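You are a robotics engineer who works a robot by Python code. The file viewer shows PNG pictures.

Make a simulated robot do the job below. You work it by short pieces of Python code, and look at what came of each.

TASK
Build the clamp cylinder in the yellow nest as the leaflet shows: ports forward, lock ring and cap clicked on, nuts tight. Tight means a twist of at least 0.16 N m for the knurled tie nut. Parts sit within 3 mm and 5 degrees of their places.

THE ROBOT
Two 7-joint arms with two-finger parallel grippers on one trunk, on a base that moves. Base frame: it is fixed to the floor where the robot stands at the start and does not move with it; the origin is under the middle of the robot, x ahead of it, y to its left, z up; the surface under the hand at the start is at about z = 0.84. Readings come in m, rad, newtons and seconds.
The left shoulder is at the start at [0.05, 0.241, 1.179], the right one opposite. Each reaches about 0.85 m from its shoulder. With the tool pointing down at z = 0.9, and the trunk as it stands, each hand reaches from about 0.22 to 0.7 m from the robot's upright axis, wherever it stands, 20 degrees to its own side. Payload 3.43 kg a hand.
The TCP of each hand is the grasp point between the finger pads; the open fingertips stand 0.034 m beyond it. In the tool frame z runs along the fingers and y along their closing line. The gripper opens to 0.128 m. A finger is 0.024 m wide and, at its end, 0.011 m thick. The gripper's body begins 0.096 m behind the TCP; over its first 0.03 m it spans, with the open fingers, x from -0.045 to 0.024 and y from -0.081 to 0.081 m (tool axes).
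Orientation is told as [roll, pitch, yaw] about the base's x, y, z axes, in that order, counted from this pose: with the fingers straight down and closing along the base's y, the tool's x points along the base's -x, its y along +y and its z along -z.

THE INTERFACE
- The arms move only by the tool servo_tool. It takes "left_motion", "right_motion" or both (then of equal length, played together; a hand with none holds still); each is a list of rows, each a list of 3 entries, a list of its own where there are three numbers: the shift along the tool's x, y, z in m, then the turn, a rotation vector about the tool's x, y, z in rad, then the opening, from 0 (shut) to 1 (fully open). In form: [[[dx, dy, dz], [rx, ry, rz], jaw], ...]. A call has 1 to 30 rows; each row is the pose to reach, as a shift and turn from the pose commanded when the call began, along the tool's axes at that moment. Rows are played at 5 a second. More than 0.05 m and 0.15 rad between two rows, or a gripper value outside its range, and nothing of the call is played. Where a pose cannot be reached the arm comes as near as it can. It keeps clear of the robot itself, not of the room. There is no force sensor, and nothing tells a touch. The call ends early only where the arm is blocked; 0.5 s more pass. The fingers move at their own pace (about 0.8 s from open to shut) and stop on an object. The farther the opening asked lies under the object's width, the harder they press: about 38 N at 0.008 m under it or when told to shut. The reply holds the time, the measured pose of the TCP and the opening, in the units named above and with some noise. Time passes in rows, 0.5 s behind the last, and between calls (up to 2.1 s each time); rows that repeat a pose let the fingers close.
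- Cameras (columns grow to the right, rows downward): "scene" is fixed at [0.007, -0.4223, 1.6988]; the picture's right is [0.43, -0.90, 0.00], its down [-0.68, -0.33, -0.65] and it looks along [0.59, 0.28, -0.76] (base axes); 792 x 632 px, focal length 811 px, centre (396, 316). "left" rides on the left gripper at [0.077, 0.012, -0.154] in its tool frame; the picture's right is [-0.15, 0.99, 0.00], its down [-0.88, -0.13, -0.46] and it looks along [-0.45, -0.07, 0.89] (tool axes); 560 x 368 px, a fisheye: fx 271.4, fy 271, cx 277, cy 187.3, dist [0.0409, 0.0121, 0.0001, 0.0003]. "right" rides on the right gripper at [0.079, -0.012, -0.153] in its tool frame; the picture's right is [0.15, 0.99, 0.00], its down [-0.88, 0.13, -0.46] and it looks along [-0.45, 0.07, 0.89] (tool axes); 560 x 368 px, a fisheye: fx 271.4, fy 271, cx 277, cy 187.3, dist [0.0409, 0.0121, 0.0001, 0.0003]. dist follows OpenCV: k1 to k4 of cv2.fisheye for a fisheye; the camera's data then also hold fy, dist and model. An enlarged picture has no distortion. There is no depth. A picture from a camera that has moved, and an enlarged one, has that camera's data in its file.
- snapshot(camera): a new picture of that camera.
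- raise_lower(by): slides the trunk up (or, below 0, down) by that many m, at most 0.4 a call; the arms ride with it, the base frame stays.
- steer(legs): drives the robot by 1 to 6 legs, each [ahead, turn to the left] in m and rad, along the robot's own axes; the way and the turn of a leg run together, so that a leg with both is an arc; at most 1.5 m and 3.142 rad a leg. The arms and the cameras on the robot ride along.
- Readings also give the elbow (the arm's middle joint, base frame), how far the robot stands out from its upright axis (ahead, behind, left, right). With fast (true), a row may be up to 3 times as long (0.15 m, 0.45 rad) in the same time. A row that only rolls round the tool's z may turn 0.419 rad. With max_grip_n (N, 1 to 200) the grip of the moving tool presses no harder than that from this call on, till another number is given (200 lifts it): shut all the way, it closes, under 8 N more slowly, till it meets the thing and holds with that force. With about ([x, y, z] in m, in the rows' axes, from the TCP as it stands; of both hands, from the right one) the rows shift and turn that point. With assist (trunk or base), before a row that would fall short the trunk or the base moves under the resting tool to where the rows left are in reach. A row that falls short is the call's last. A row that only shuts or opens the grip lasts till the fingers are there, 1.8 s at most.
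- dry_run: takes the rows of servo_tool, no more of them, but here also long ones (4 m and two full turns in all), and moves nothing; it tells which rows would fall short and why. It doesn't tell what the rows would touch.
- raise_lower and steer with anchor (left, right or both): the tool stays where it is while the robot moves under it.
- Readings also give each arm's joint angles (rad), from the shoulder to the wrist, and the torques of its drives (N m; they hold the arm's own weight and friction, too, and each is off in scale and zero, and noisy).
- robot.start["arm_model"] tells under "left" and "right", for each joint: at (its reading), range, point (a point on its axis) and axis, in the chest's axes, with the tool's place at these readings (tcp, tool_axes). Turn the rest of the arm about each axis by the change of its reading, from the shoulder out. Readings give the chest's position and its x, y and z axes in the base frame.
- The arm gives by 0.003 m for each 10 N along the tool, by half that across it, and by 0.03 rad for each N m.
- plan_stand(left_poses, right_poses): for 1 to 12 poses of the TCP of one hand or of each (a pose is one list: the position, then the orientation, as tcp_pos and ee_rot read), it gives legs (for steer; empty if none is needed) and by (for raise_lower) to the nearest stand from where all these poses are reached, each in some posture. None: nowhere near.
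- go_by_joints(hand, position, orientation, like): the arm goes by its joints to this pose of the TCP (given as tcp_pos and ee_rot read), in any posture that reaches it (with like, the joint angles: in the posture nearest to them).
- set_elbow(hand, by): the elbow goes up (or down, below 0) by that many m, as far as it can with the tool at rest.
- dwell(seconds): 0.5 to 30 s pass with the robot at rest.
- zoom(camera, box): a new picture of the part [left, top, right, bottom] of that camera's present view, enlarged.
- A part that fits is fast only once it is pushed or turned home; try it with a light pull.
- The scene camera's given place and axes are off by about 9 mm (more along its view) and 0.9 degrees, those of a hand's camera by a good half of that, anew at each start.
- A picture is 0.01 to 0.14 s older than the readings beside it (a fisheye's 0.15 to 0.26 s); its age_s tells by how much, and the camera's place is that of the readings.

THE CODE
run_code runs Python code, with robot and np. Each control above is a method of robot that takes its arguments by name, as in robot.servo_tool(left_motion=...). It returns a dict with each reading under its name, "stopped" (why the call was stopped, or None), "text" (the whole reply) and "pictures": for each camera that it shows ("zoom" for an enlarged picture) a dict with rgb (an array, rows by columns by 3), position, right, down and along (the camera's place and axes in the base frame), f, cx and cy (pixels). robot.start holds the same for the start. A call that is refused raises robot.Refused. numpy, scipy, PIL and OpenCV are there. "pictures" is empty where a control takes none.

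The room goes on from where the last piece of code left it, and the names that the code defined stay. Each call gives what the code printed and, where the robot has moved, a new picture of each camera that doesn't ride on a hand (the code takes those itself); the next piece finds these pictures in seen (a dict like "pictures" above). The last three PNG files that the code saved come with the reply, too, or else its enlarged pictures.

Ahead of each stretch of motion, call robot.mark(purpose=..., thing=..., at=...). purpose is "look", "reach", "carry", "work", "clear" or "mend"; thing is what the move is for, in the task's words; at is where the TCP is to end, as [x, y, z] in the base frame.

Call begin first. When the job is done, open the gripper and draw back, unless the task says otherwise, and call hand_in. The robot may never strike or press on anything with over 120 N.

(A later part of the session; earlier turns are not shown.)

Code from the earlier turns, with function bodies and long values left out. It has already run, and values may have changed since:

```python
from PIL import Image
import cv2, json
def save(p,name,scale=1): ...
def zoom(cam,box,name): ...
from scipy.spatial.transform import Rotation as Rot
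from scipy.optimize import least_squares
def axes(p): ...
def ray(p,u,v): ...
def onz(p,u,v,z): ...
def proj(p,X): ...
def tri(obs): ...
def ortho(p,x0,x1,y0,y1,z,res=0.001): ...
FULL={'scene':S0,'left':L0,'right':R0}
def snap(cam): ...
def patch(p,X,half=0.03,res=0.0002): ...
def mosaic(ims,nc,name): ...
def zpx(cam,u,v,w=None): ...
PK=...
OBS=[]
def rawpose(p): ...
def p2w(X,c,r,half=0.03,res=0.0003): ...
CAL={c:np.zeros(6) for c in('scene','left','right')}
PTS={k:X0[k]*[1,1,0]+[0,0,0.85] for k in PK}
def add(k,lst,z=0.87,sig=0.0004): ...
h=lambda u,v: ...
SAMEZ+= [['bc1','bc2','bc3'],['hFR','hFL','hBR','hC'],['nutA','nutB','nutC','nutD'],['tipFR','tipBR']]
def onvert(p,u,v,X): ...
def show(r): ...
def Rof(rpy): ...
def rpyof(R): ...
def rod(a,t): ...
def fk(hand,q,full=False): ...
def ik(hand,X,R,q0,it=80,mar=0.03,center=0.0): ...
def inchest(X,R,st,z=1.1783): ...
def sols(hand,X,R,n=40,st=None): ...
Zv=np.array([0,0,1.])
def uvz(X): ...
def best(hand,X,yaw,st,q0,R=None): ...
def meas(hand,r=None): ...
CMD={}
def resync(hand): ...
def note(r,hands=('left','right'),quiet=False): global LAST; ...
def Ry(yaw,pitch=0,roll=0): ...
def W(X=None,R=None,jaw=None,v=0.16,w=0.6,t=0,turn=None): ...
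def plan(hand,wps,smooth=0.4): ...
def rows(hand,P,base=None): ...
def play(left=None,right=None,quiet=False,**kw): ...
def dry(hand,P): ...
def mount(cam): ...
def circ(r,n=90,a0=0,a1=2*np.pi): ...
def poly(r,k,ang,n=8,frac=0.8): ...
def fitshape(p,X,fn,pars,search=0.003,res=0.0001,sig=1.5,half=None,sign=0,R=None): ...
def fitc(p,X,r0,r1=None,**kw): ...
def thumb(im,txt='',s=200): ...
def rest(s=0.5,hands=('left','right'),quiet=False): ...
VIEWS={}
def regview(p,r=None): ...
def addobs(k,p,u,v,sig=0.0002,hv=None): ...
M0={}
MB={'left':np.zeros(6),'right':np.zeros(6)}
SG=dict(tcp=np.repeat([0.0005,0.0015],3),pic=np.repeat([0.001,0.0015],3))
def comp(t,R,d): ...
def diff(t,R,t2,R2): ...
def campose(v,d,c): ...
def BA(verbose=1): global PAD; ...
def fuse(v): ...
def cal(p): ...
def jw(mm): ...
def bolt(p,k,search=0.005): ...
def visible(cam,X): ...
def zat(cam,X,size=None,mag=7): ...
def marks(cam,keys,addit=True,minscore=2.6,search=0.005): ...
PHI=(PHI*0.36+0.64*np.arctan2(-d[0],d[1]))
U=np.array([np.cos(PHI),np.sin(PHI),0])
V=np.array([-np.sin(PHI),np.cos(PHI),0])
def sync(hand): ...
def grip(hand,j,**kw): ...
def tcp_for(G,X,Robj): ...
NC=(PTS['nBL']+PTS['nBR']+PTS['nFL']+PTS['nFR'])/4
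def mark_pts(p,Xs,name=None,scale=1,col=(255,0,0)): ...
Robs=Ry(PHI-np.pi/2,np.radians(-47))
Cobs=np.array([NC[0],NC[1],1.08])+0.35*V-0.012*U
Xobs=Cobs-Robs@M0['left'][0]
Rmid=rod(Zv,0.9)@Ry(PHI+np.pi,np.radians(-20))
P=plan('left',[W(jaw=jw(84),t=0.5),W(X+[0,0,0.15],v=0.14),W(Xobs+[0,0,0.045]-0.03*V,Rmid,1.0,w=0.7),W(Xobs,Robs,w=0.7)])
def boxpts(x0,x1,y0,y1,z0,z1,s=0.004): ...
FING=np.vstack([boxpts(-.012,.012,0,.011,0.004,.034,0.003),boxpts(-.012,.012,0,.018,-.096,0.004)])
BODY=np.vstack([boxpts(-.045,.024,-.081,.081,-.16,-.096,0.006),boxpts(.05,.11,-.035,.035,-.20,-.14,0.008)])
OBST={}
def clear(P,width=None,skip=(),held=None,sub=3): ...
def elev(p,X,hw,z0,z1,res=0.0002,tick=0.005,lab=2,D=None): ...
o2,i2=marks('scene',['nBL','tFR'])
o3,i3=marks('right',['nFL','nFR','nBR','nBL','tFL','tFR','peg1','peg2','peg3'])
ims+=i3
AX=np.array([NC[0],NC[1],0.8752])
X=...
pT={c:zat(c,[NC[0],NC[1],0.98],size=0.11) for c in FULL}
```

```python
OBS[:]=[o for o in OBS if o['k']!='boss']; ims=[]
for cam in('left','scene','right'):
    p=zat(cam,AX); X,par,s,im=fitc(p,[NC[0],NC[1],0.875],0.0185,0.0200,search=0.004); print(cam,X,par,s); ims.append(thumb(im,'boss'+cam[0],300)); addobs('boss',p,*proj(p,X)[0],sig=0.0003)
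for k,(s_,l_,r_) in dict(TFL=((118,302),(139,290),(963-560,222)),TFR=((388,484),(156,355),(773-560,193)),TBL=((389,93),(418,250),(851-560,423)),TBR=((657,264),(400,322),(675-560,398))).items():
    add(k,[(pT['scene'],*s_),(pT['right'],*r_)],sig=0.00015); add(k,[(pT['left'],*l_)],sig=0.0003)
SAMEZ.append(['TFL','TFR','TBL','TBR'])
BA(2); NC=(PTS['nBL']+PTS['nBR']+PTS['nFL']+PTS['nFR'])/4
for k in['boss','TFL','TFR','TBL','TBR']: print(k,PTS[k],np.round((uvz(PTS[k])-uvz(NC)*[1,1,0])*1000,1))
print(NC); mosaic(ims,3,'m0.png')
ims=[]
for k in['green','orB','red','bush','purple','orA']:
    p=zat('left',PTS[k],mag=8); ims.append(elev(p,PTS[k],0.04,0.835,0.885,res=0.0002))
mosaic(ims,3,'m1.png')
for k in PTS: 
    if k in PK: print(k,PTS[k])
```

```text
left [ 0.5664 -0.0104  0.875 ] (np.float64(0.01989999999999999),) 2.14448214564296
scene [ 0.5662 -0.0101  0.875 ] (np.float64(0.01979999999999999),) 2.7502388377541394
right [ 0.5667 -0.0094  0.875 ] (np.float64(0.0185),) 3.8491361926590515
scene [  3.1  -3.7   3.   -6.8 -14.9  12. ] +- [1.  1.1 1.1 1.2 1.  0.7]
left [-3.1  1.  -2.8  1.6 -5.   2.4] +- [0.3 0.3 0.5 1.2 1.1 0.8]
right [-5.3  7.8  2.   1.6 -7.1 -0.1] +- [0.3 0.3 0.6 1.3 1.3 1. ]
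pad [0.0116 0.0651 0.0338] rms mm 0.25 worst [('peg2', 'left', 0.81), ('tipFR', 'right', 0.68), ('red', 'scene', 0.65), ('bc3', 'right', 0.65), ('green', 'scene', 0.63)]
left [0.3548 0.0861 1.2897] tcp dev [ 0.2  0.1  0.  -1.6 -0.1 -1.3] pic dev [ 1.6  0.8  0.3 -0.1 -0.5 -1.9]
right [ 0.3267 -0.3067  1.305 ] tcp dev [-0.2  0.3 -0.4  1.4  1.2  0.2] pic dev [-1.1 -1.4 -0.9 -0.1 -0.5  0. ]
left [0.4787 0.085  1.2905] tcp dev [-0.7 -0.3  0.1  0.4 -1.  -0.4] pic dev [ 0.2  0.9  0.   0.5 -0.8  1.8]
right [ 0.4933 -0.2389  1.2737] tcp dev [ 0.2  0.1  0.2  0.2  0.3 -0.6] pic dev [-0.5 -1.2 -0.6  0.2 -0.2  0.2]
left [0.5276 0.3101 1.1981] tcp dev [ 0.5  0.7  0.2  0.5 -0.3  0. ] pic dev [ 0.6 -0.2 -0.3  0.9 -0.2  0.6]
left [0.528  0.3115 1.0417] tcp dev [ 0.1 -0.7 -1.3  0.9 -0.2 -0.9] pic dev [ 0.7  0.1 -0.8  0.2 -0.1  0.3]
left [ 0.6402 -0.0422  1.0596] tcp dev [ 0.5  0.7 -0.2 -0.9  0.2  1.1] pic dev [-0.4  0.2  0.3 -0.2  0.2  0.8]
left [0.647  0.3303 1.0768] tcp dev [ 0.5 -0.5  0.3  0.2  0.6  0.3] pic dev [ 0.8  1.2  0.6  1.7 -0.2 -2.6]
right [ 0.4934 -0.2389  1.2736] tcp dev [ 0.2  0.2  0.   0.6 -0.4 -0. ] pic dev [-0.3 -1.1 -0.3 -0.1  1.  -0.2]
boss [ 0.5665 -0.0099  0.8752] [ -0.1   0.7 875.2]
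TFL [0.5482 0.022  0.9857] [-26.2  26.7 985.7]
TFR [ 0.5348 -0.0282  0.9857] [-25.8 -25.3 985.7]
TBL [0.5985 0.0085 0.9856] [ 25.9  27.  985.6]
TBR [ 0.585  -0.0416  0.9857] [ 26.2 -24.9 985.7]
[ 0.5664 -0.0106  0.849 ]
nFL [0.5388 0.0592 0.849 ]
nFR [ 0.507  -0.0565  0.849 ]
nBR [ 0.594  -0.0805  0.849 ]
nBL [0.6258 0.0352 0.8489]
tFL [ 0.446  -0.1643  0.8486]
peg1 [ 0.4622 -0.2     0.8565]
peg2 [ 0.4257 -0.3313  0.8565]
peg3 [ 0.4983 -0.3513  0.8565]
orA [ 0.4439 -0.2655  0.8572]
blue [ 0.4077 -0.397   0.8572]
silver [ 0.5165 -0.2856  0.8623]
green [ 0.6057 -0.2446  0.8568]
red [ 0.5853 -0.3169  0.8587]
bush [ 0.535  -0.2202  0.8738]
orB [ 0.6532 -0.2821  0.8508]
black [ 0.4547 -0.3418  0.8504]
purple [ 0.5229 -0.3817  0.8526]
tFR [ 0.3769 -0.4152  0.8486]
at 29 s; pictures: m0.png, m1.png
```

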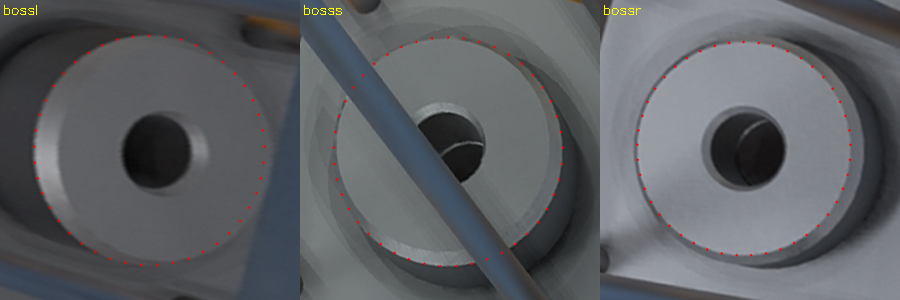

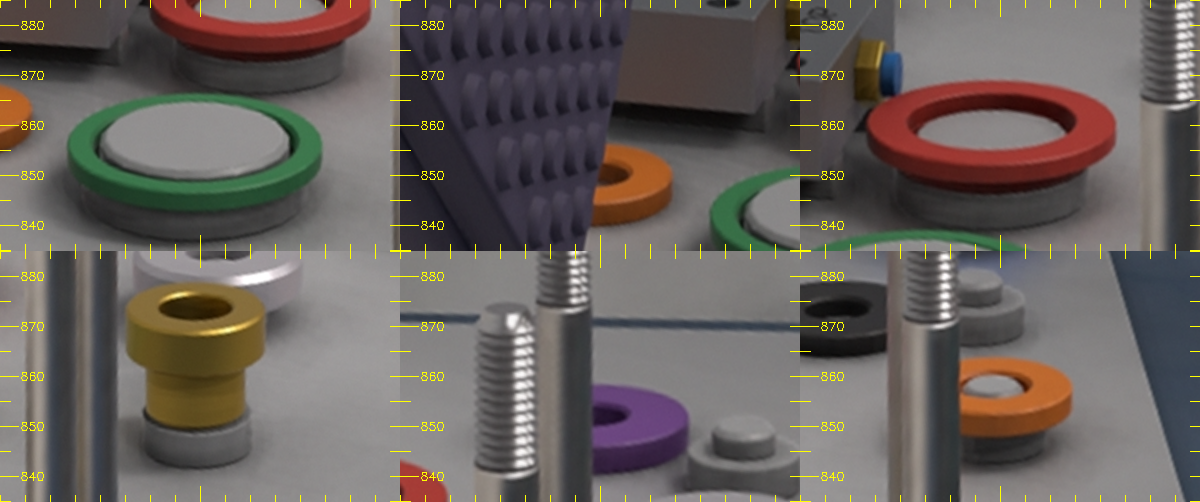

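```python
AX=(PTS['TFL']+PTS['TFR']+PTS['TBL']+PTS['TBR'])/4; AX=np.array([AX[0],AX[1],0]); print(AX)
for k,n in dict(TFL='tie-1+1',TFR='tie-1-1',TBL='tie+1+1',TBR='tie+1-1').items(): OBST[n]=(PTS[k][0],PTS[k][1],0.003,0.986)
def reg(cam,keys,minscore=2.6,search=0.004,extra=(),name=None):
    """place the present view of a hand camera by the fixed marks that it sees"""
    p0=cal(snap(cam)); v=VIEWS[p0['vid']]; out,ims=marks(cam,keys,addit=False,minscore=minscore,search=search)
    obs=[(PTS[k],axes(p).T@ray(p,*proj(p,X)[0]),0.00025) for k,p,X in out]+[(X,axes(p).T@ray(p,u,w),s) for X,p,u,w,s in extra]
    t,A=comp(*M0[cam],MB[cam])
    def res(d):
        X,R=comp(v['X'],v['R'],d); o,B=campose(v,d,CAL[cam])
        return np.concatenate([d/SG['tcp'],diff(X+R@t,R@A,v['o'],v['A'])/SG['pic']]+[np.cross(Q-o,B@dd)/s for Q,dd,s in obs])
    s=least_squares(res,v['d'],x_scale=0.001,loss='soft_l1',f_scale=2.); v['d']=s.x
    print('  view dev',np.round(s.x*1000,1),'worst',np.round(np.abs(s.fun[12:]).max()*0.25,2) if obs else None)
    if name and ims: mosaic(ims,6,name)
    return cal(p0)
def at(X,z): return np.array([X[0],X[1],z])
TIP=0.034
sync('right'); G=PTS['green']; Rb=Ry(PHI)
robot.mark(purpose='reach',thing='green seal ring',at=[float(G[0]),float(G[1]),0.8855])
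P=plan('right',[W(at(G,0.97),Rb,jw(61),v=0.18),W(at(G,0.905),v=0.14),W(at(G,0.8895),v=0.05)]); clear(P)
play(right=P)
p=reg('right',['tFL','peg1','peg3','peg2','nBR','nFR'],name='m0.png'); print(p['tcp'][0],rpyof(p['tcp'][1]))
pz=zat('right',G,size=0.09); save(pz,'z0.png',2)
X,par,s,im=fitc(pz,G,0.0178,0.019); print(X,par,s)
snap('left'); Image.fromarray(elev(zat('left',G,mag=8),G,0.05,0.835,0.90,res=0.00015)).save('z1.png')
```

```text
[ 0.5666 -0.0098  0.    ]
clearance mm: {'head': (25.3, 10.0), 'table': (15.5, 10.0)} rows 11
t=31.4 right [ 0.6039 -0.2459  0.8896] rpy [ 0.004  0.001 -0.272] open 0.0611 err mm [-1.8 -1.3  0.1] mrad [ 4. -0. -3.]
   q [1.883, 0.737, -2.178, 1.682, -1.367, 1.159, -2.039] tq [13.8, -2.18, 5.59, -1.96, 0.05, 0.0, -0.07]
   base [0.1207, -0.0009, -0.004] chest [0.1214, -0.0003, 1.1772]
peg3 right [-1.5 -1. ] 2.8  | nBR right [-1.  -0.1] 4.7  | nFR right [-1.4  0.1] 6.8  | 
  view dev [-1.4  1.2  0.4 -0.3 -1.1  0.2] worst 0.13
[ 0.6056 -0.2451  0.8892] [ 0.0043 -0.0001 -0.2722]
[ 0.6055 -0.2449  0.8568] (np.float64(0.018799999999999994),) 3.670584285010151
at 31 s; pictures: scene, m0.png, z0.png, z1.png
```

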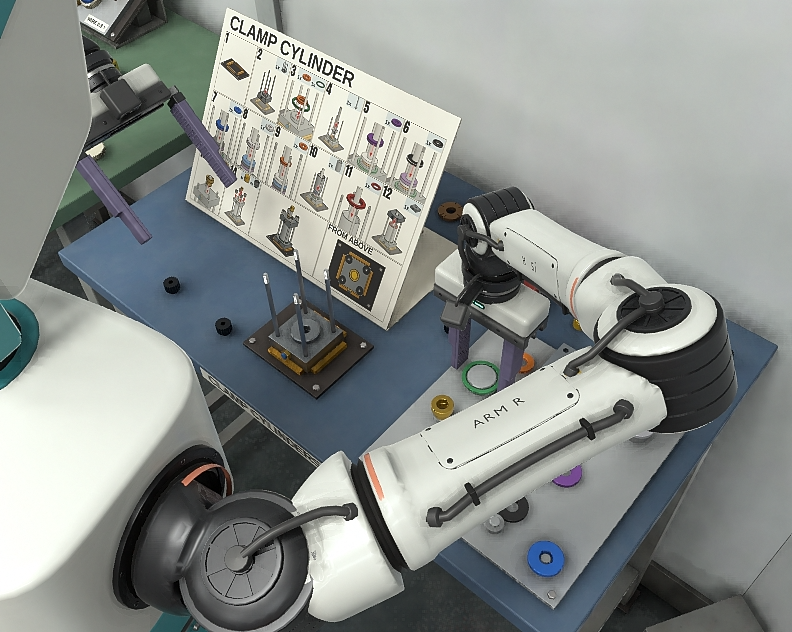

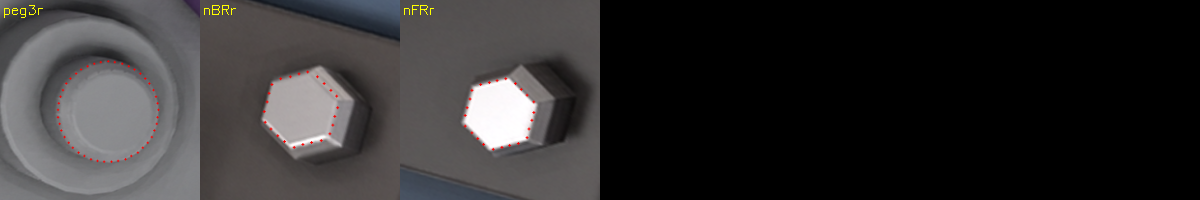

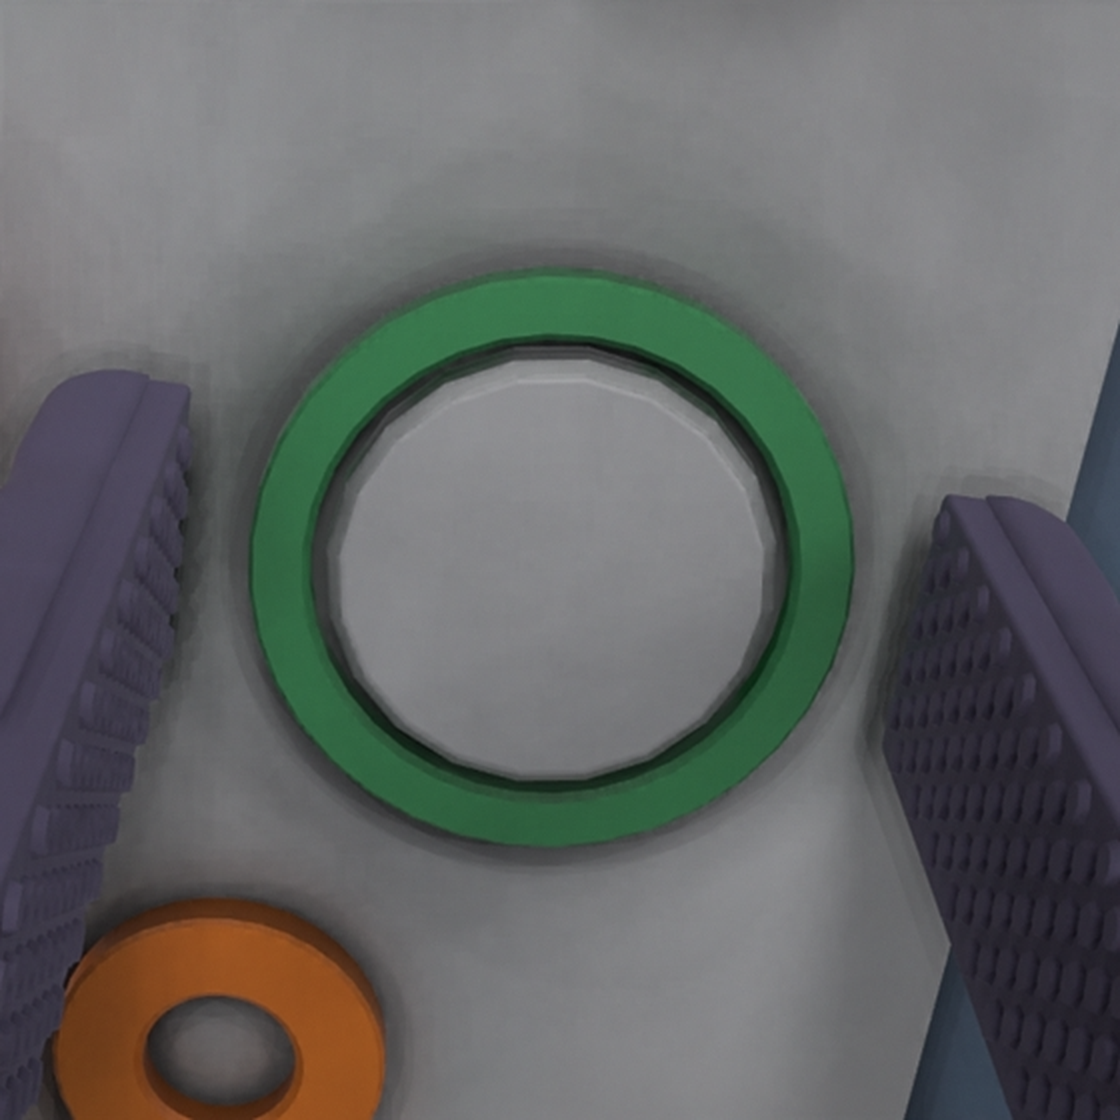

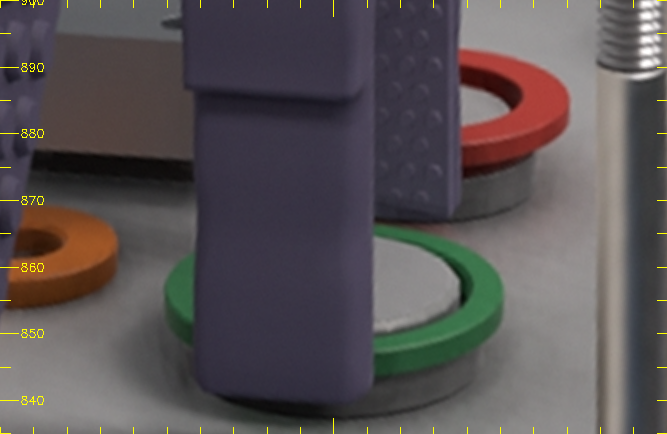

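```python
CMD['right']=p['tcp']; SG['tcp']=np.repeat([0.0008,0.0015],3)
robot.mark(purpose='reach',thing='green seal ring',at=[0.6055,-0.2449,0.886])
P=plan('right',[W([0.6055,-0.2449,0.886],Rb,jw(55),t=0.3)],smooth=0.1); P+=[(P[-1][0],P[-1][1],0.0)]*3
play(right=P)
pz=zat('right',G,size=0.09) if snap('right') else None
def ringfit(p,X,r0,r1,search=0.003,**kw):
    X1,par,s,im=fitc(p,X,r0,r1,search=search,**kw); return X1,par[0],s,im
Xc,r_,s,im=ringfit(pz,G,0.0245,0.0258); Xt_,Rt_=pz['tcp']; print(Xc,r_,s,'in tool',Rt_.T@(Xc-Xt_)); save(pz,'z0.png',2)
```

```text
t=32.9 right [ 0.6056 -0.2453  0.8867] rpy [-0.006 -0.001 -0.263] open 0.0501 err mm [ 0.1 -0.4  0.7] mrad [-6.  1.  6.]
   q [1.876, 0.726, -2.18, 1.681, -1.374, 1.161, -2.035] tq [14.04, -1.89, 5.48, -1.75, 0.03, -0.05, -0.06]
   base [0.1207, -0.0009, -0.004] chest [0.1214, -0.0003, 1.1772]
[ 0.6052 -0.2448  0.8568] 0.025399999999999995 2.2819697686200118 in tool [ 0.0001 -0.0003  0.0297]
at 33 s; pictures: scene, z0.png
```

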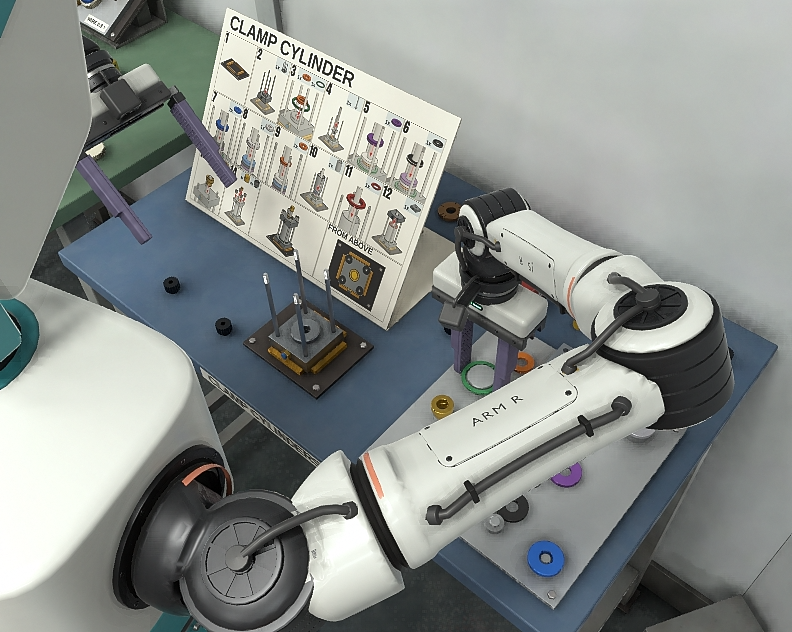

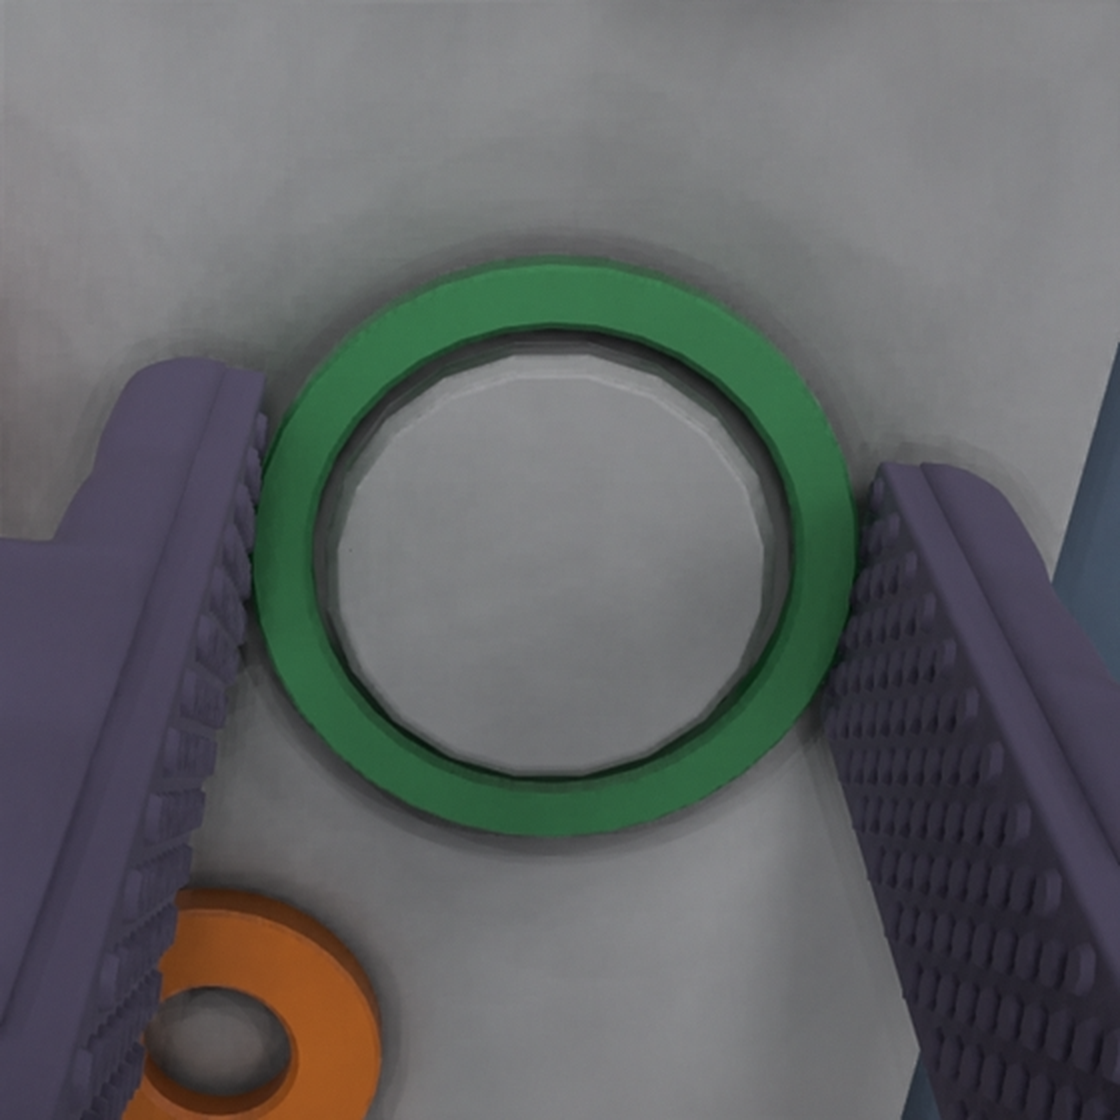

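```python
def ringpts(r,z0,z1,n=36):
    a=np.linspace(0,2*np.pi,n,endpoint=False); return np.vstack([np.c_[r*np.cos(a),r*np.sin(a),np.full(n,z)] for z in np.linspace(z0,z1,max(2,int((z1-z0)/0.004)+1))])
def carry_wps(X0_,Xend,ztop,R=None,lift=0.012,vin=0.13,slow=0.015):
    """up off the seat, over on a rounded path, straight down to Xend"""
    d=Xend-X0_; d[2]=0; n=d/np.linalg.norm(d); L_=np.linalg.norm(d)
    return [W(X0_+[0,0,lift],v=0.05),W(X0_+[0,0,0.05],v=0.16),W(at(Xend-n*min(0.11,0.6*L_),ztop),R,v=0.22),W(at(Xend,ztop+0.006),v=0.18),W(at(Xend,ztop-0.012),v=0.08)]+([W(Xend+[0,0,slow],v=vin)] if ztop-0.012>Xend[2]+slow else [])+[W(Xend,v=0.05)]
Xe=at(AX,0.9145)
robot.mark(purpose='carry',thing='green seal ring',at=[float(AX[0]),float(AX[1]),0.903])
P=plan('right',carry_wps(CMD['right'][0],Xe,1.04)); assert clear(P,0.05,held=ringpts(0.0255,0.029,0.034))>0.003; dry('right',P)
play(right=P)
p=reg('right',['nFL','nFR','nBR','nBL'],name='m0.png'); print(p['tcp'][0],rpyof(p['tcp'][1]))
pz=zat('right',at(AX,0.88),size=0.09); save(pz,'z0.png',2)
Xt_,Rt_=pz['tcp']; Xc,r_,s,im=ringfit(pz,Xt_+Rt_@[0,0,0.0297],0.0245,0.0258); print('ring',Xc,r_,s,'off',np.round((Xc-AX)[:2]*1000,1))
snap('left'); Image.fromarray(elev(zat('left',at(AX,0.88),size=0.11),AX,0.05,0.85,0.92,res=0.00012)).save('z1.png')
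```

```text
clearance mm: {'tie-1-1': (8.6, 11.0), 'tie-1+1': (8.5, 11.0), 'tie+1-1': (8.5, 11.0), 'tie+1+1': (8.6, 11.0), 'head': (28.0, 0.0), 'table': (14.5, 0.0)} rows 18
every row is in reach
t=36.8 right [ 0.5655 -0.0092  0.9129] rpy [-0.006 -0.003 -0.263] open 0.0501 err mm [-1.1  0.6 -1.6] mrad [-7. -1.  6.]
   q [1.894, 0.138, -2.066, 1.576, -1.222, 1.15, -1.597] tq [14.66, 0.76, 5.21, -2.32, -0.01, -0.12, -0.01]
   base [0.1207, -0.0009, -0.004] chest [0.1228, -0.0005, 1.1789]
nFL right [-0.7 -0. ] 5.0  | nFR right [-0.5  0.6] 4.2  | nBR right [1.9 4. ] 1.0 skip | nBL right [ 0.9 -3.5] 1.2 skip | 
  view dev [-0.3  0.2 -1.   0.5  1.1 -0.1] worst 0.18
[ 0.5658 -0.0091  0.9139] [-0.0065 -0.0019 -0.2629]
ring [ 0.5658 -0.0095  0.8842] 0.025499999999999995 2.1554482028256983 off [-0.8  0.3]
at 37 s; pictures: scene, m0.png, z0.png, z1.png
```

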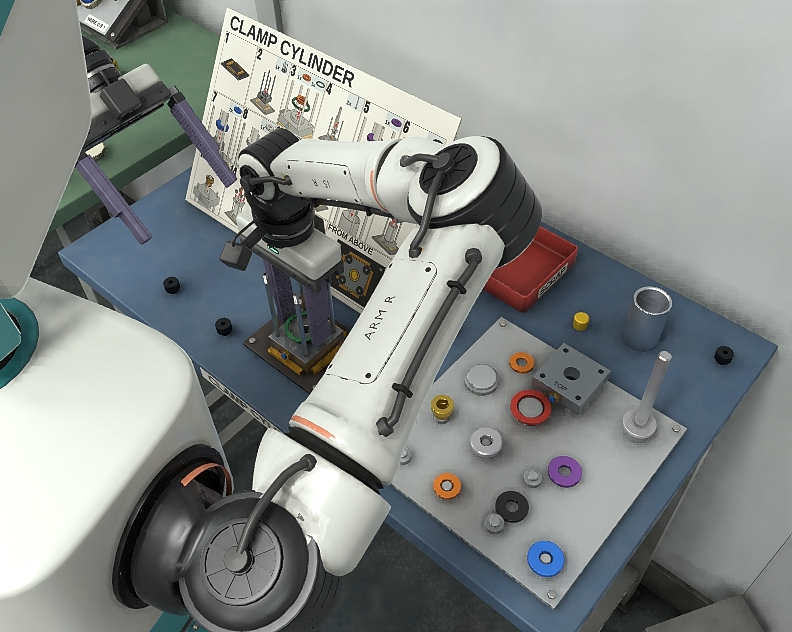

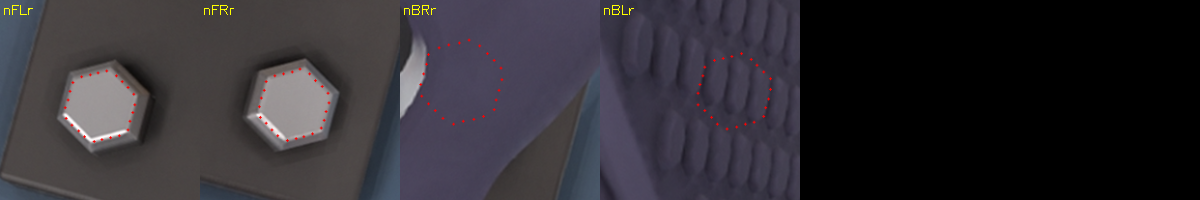

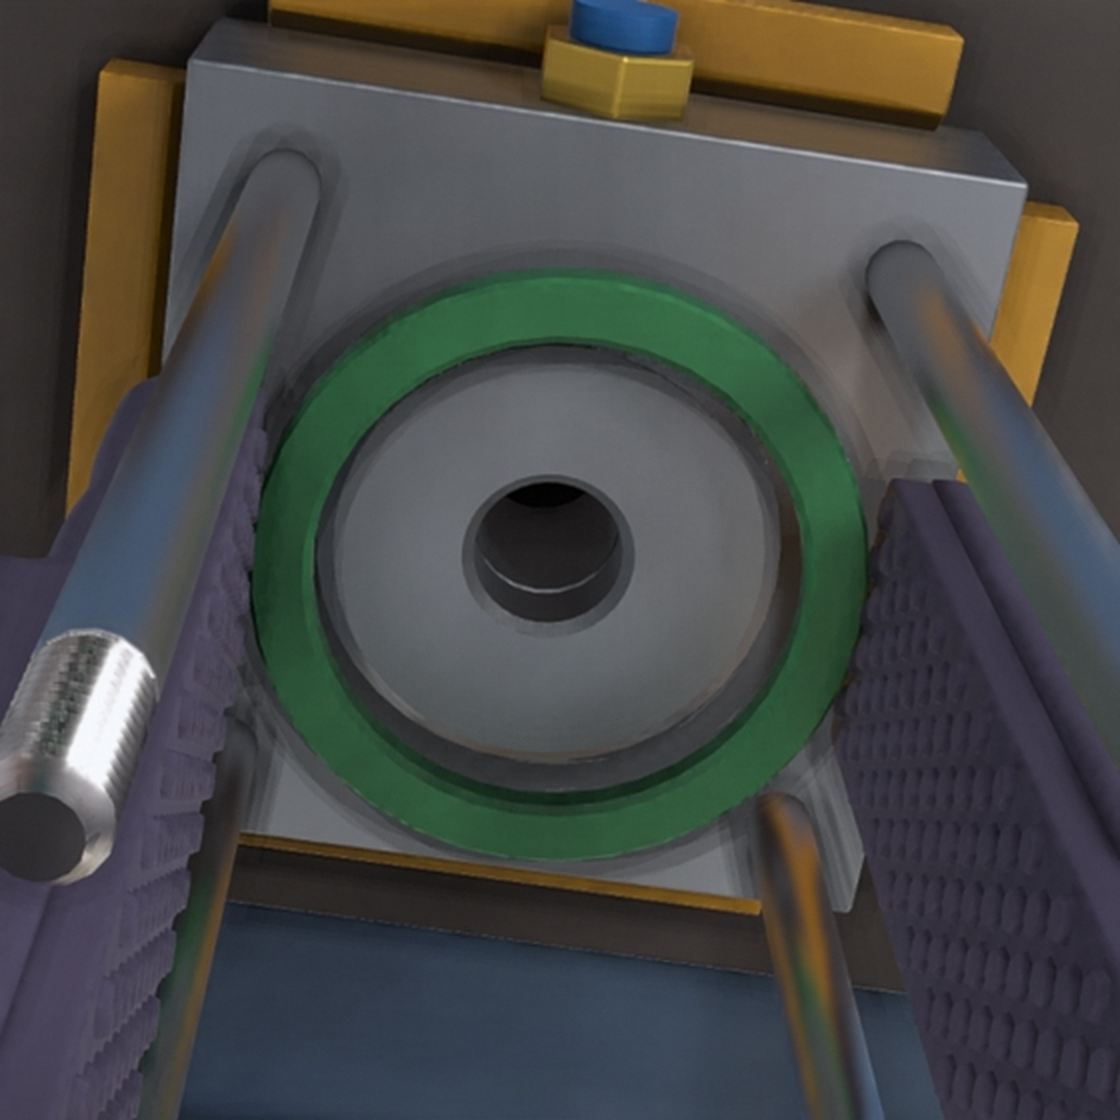

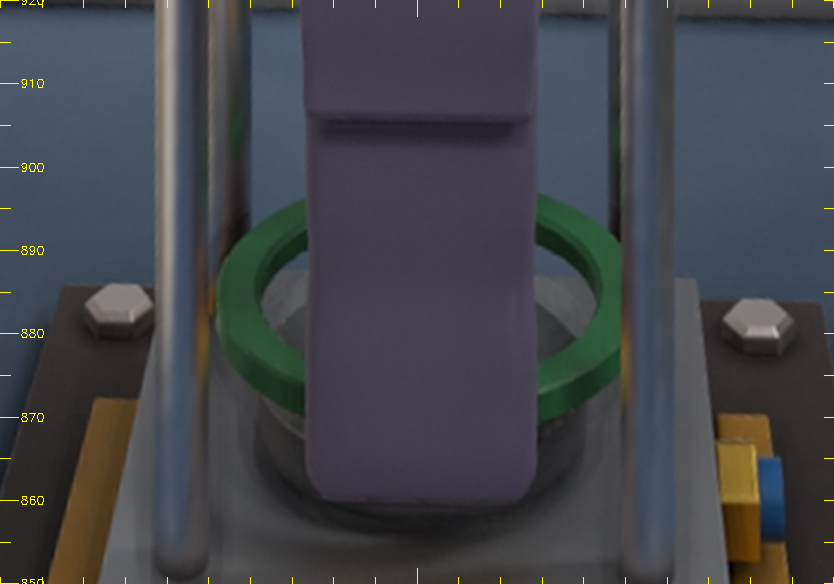

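```python
snap('scene'); SZ={k:zat('scene',X,size=s) for k,X,s in[('head',[0.645,-0.348,0.87],0.15),('rod',[0.614,-0.444,0.92],0.2),('tube',[0.755,-0.37,0.89],0.22)]}
CMD['right']=p['tcp']; X1=CMD['right'][0]+0.001*U-0.0001*V
robot.mark(purpose='carry',thing='green seal ring',at=[float(X1[0]),float(X1[1]),0.9027])
play(right=plan('right',[W(X1-[0,0,0.002],t=0.3),W(at(X1,0.9027),v=0.025)],smooth=0.3))
p=reg('right',['nFL','nFR']); print(p['tcp'][0],rpyof(p['tcp'][1]))
pz=zat('right',at(AX,0.88),size=0.09)
snap('left'); mosaic([pz['rgb'],elev(zat('left',at(AX,0.88),size=0.11),AX,0.05,0.85,0.92,res=0.000125)],2,'z1.png')
mosaic([SZ[k]['rgb'] for k in('head','rod')],2,'m0.png'); save(SZ['tube'],'m1.png')
```

```text
t=38.2 right [ 0.5663 -0.0102  0.9013] rpy [-0.007  0.    -0.266] open 0.0501 err mm [-0.5 -0.8 -1.4] mrad [ 0.  2. -3.]
   q [1.873, 0.133, -2.079, 1.569, -1.239, 1.133, -1.595] tq [14.47, 0.51, 5.06, -2.16, -0.06, -0.15, -0.01]
   base [0.1207, -0.0009, -0.004] chest [0.1228, -0.0005, 1.1789]
nFL right [ 0.  -0.3] 5.0  | nFR right [-0.1  0.3] 4.4  | 
  view dev [-0.3  0.8 -0.6 -0.7  0.1 -0.3] worst 0.14
[ 0.5668 -0.0095  0.9019] [-0.0063  0.0001 -0.2657]
at 38 s; pictures: scene, z1.png, m0.png, m1.png
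```

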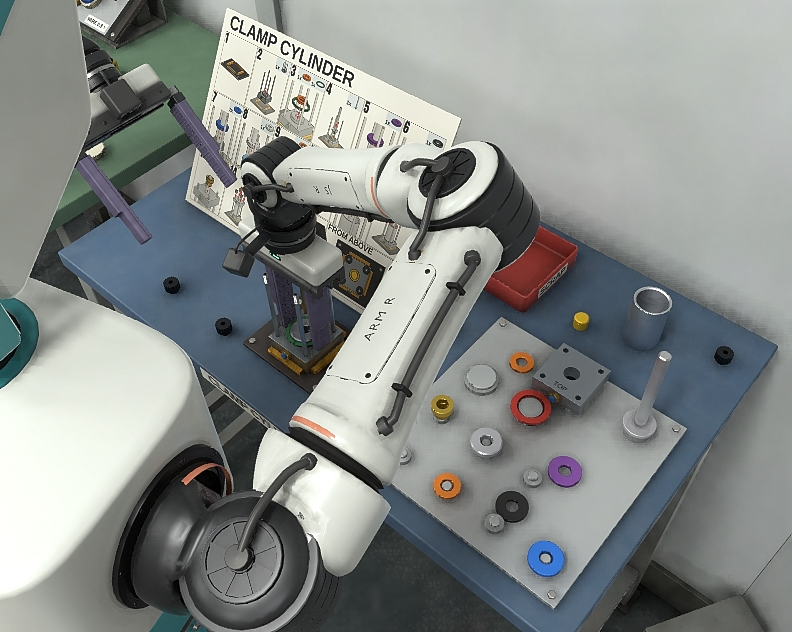

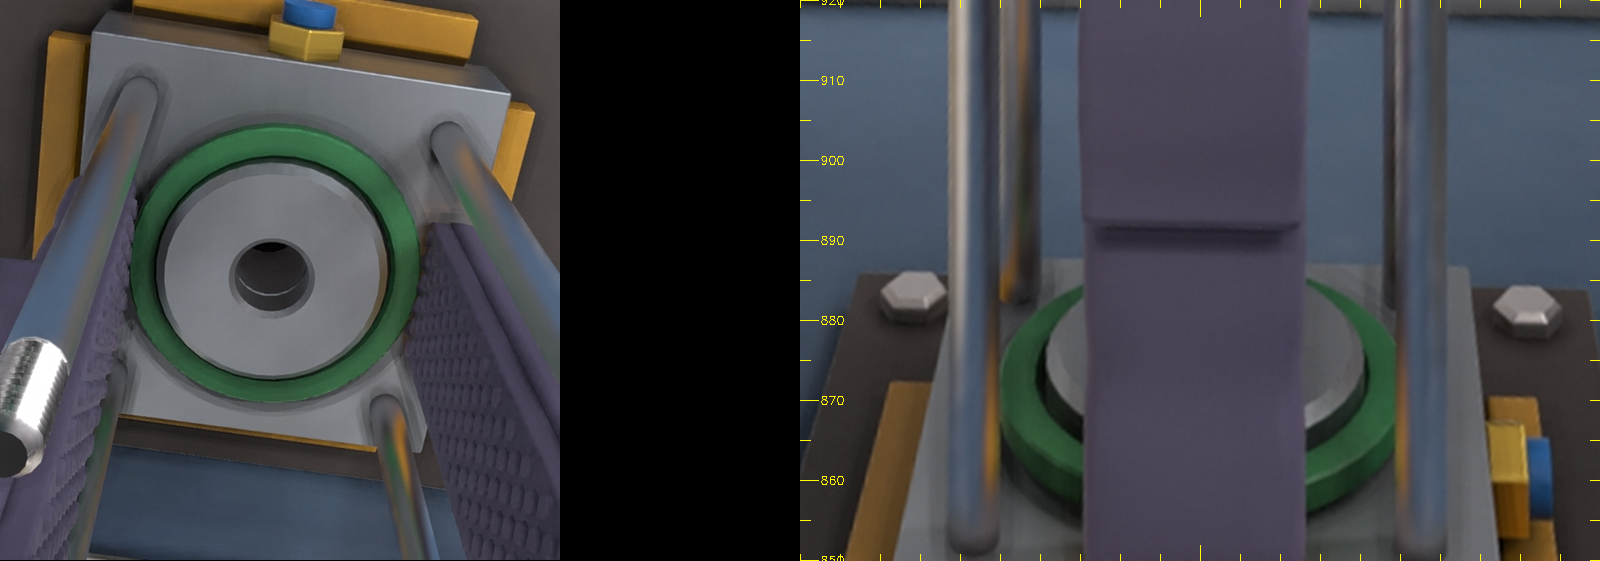

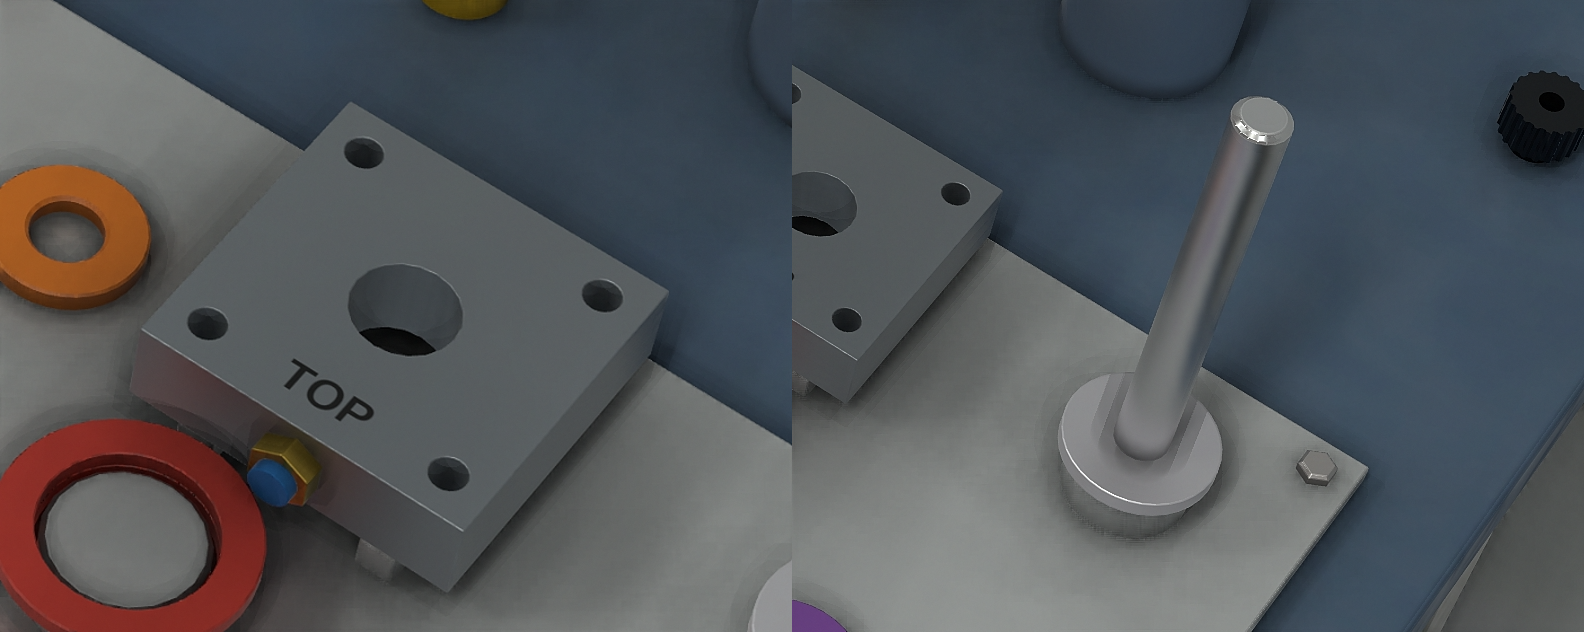

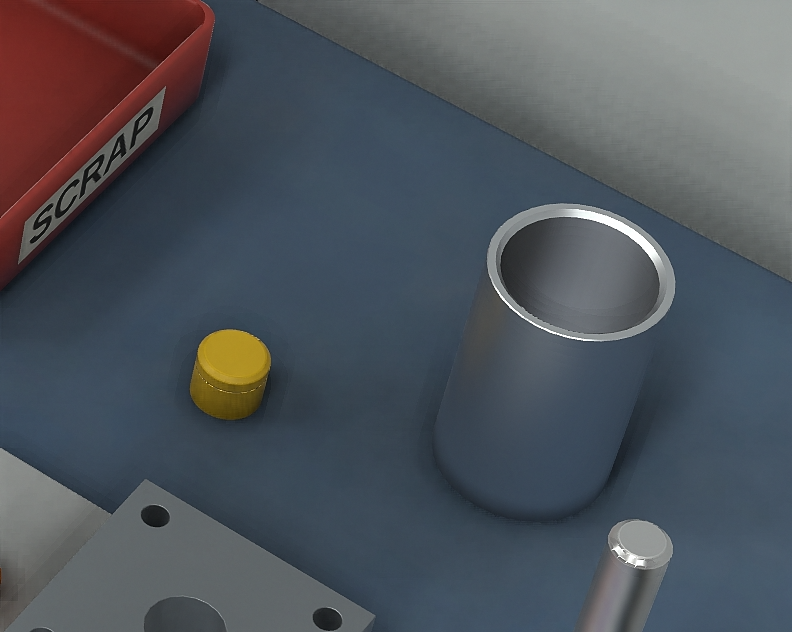

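```python
CMD['right']=p['tcp']; X=CMD['right'][0]; G=PTS['orB']; R90=Ry(PHI-np.pi/2)
def leave_wps(X,jaw,ztop,t=0.5): return [W(jaw=jaw,t=t),W(X+[0,0,0.012],v=0.06),W(at(X,ztop),v=0.16)]
robot.mark(purpose='clear',thing='green seal ring',at=[float(X[0]),float(X[1]),1.04])
P1=plan('right',leave_wps(X,jw(59),1.035)+[W(at(X+0.3*(G-X),1.05),Ry(PHI-0.5),jw(52),v=0.16,w=0.72),W(at(G,0.95),R90,jw(43),v=0.18,w=0.72),W(at(G,0.90),v=0.12),W(at(G,0.8845),v=0.05)])
assert clear(P1,skip=('head',))>0.003; clear(P1); dry('right',P1)
def split(P,i,hand,mark,**kw):
    """play a path with a new mark from row i on"""
    play(**{hand:P[:i]},quiet=True,**kw); robot.mark(**mark); return play(**{hand:P[i:]},**kw)
print([round(float(x[0][2]),3) for x in P1])
```

```text
clearance mm: {'tie-1-1': (11.0, 2.7), 'tie-1+1': (11.2, 1.0), 'tie+1-1': (11.0, 2.7), 'tie+1+1': (8.2, 7.3), 'table': (10.5, 23.0)} rows 24
clearance mm: {'tie-1-1': (11.0, 2.7), 'tie-1+1': (11.2, 1.0), 'tie+1-1': (11.0, 2.7), 'tie+1+1': (8.2, 7.3), 'head': (10.5, 20.3), 'table': (10.5, 23.0)} rows 24
every row is in reach
[0.902, 0.902, 0.903, 0.91, 0.93, 0.96, 0.992, 1.021, 1.037, 1.042, 1.046, 1.045, 1.035, 1.021, 1.008, 0.995, 0.981, 0.968, 0.954, 0.934, 0.912, 0.895, 0.887, 0.884]
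at 38 s; pictures: scene
```

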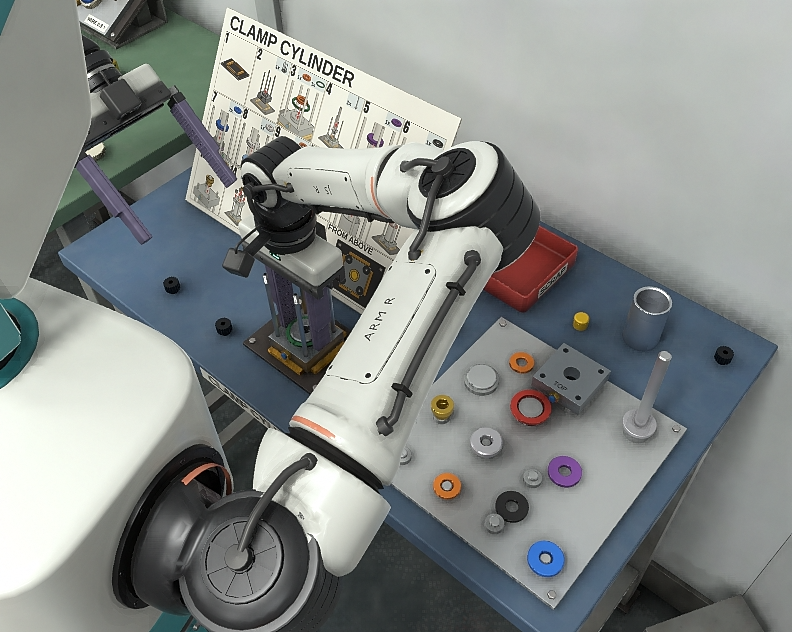

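```python
def L3(X): return [round(float(x),4) for x in X]
def leave(thing,jaw,ztop,width=None,skip=(),t=0.5,hand='right'):
    X=CMD[hand][0]; robot.mark(purpose='clear',thing=thing,at=L3(at(X,ztop)))
    P=plan(hand,leave_wps(X,jaw,ztop,t)); assert clear(P,width,skip=skip)>0.002; return play(**{hand:P})
leave('green seal ring',jw(59),1.035)
snap('left'); e1=elev(zat('left',at(AX,0.88),size=0.11),AX,0.05,0.85,0.92,res=0.000125)
snap('right'); i1=zat('right',at(AX,0.87),size=0.1)['rgb']
X=CMD['right'][0]; robot.mark(purpose='reach',thing='orange bumper ring',at=L3(at(G,0.88)))
P1=plan('right',[W(at(X+0.3*(G-X),1.045),Ry(PHI-0.5),jw(52),v=0.16,w=0.72),W(at(G,0.95),R90,jw(43),v=0.18,w=0.72),W(at(G,0.90),v=0.12),W(at(G,0.8845),v=0.05)])
assert clear(P1)>0.003; play(right=P1)
p=reg('right',['tBL','nBR','nFR','peg1','peg3'] if 'tBL' in PTS else ['nBR','nFR','peg1','peg3'],name='m0.png'); print(p['tcp'][0],rpyof(p['tcp'][1]))
pz=zat('right',G,size=0.08); Xc,r_,s,im=ringfit(pz,at(G,0.8508),0.0150,0.0162); print(Xc,r_,s)
snap('left'); e2=elev(zat('left',G,mag=8),G,0.05,0.835,0.905,res=0.000125)
mosaic([i1,e1,pz['rgb'],e2],2,'z1.png')
```

```text
clearance mm: {'tie-1-1': (11.0, 0.7), 'tie-1+1': (11.2, 2.7), 'tie+1-1': (11.0, 1.7), 'tie+1+1': (10.9, 2.7), 'table': (27.8, 1.0)} rows 10
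t=40.8 right [ 0.5661 -0.0107  1.0354] rpy [-0.007  0.    -0.263] open 0.0588 err mm [-0.7 -1.2  0.4] mrad [-1.  0.  3.]
   q [2.082, 0.178, -1.927, 1.527, -1.049, 1.374, -1.676] tq [13.54, 1.1, 4.99, -3.75, 0.0, -0.05, -0.04]
   base [0.1207, -0.0009, -0.004] chest [0.1228, -0.0005, 1.1785]
clearance mm: {'tie-1-1': (22.1, 0.0), 'tie-1+1': (22.2, 0.0), 'tie+1-1': (19.8, 0.0), 'tie+1+1': (16.3, 0.3), 'head': (10.5, 13.3), 'table': (10.5, 16.0)} rows 17
t=44.5 right [ 0.6535 -0.283   0.884 ] rpy [ 0.003  0.001 -1.842] open 0.0441 err mm [ 0.3 -0.9 -0.5] mrad [ 0. -3. -2.]
   q [1.829, 0.702, -2.173, 1.436, -1.3, 1.175, -0.679] tq [14.93, -1.94, 5.31, -2.37, -0.02, -0.15, -0.06]
   base [0.1207, -0.0009, -0.004] chest [0.1229, -0.0005, 1.1786]
peg1 right [2.2 0.8] 1.8 skip | peg3 right [-3. -4.] 0.4 skip | 
  view dev [ 0.9 -0.1 -0.1  0.1  0.7  0.3] worst None
[ 0.6537 -0.2821  0.8841] [ 0.0029  0.0017 -1.8423]
[ 0.6545 -0.2805  0.8508] 0.015799999999999995 2.9978655794840403
at 45 s; pictures: scene, m0.png, z1.png
```

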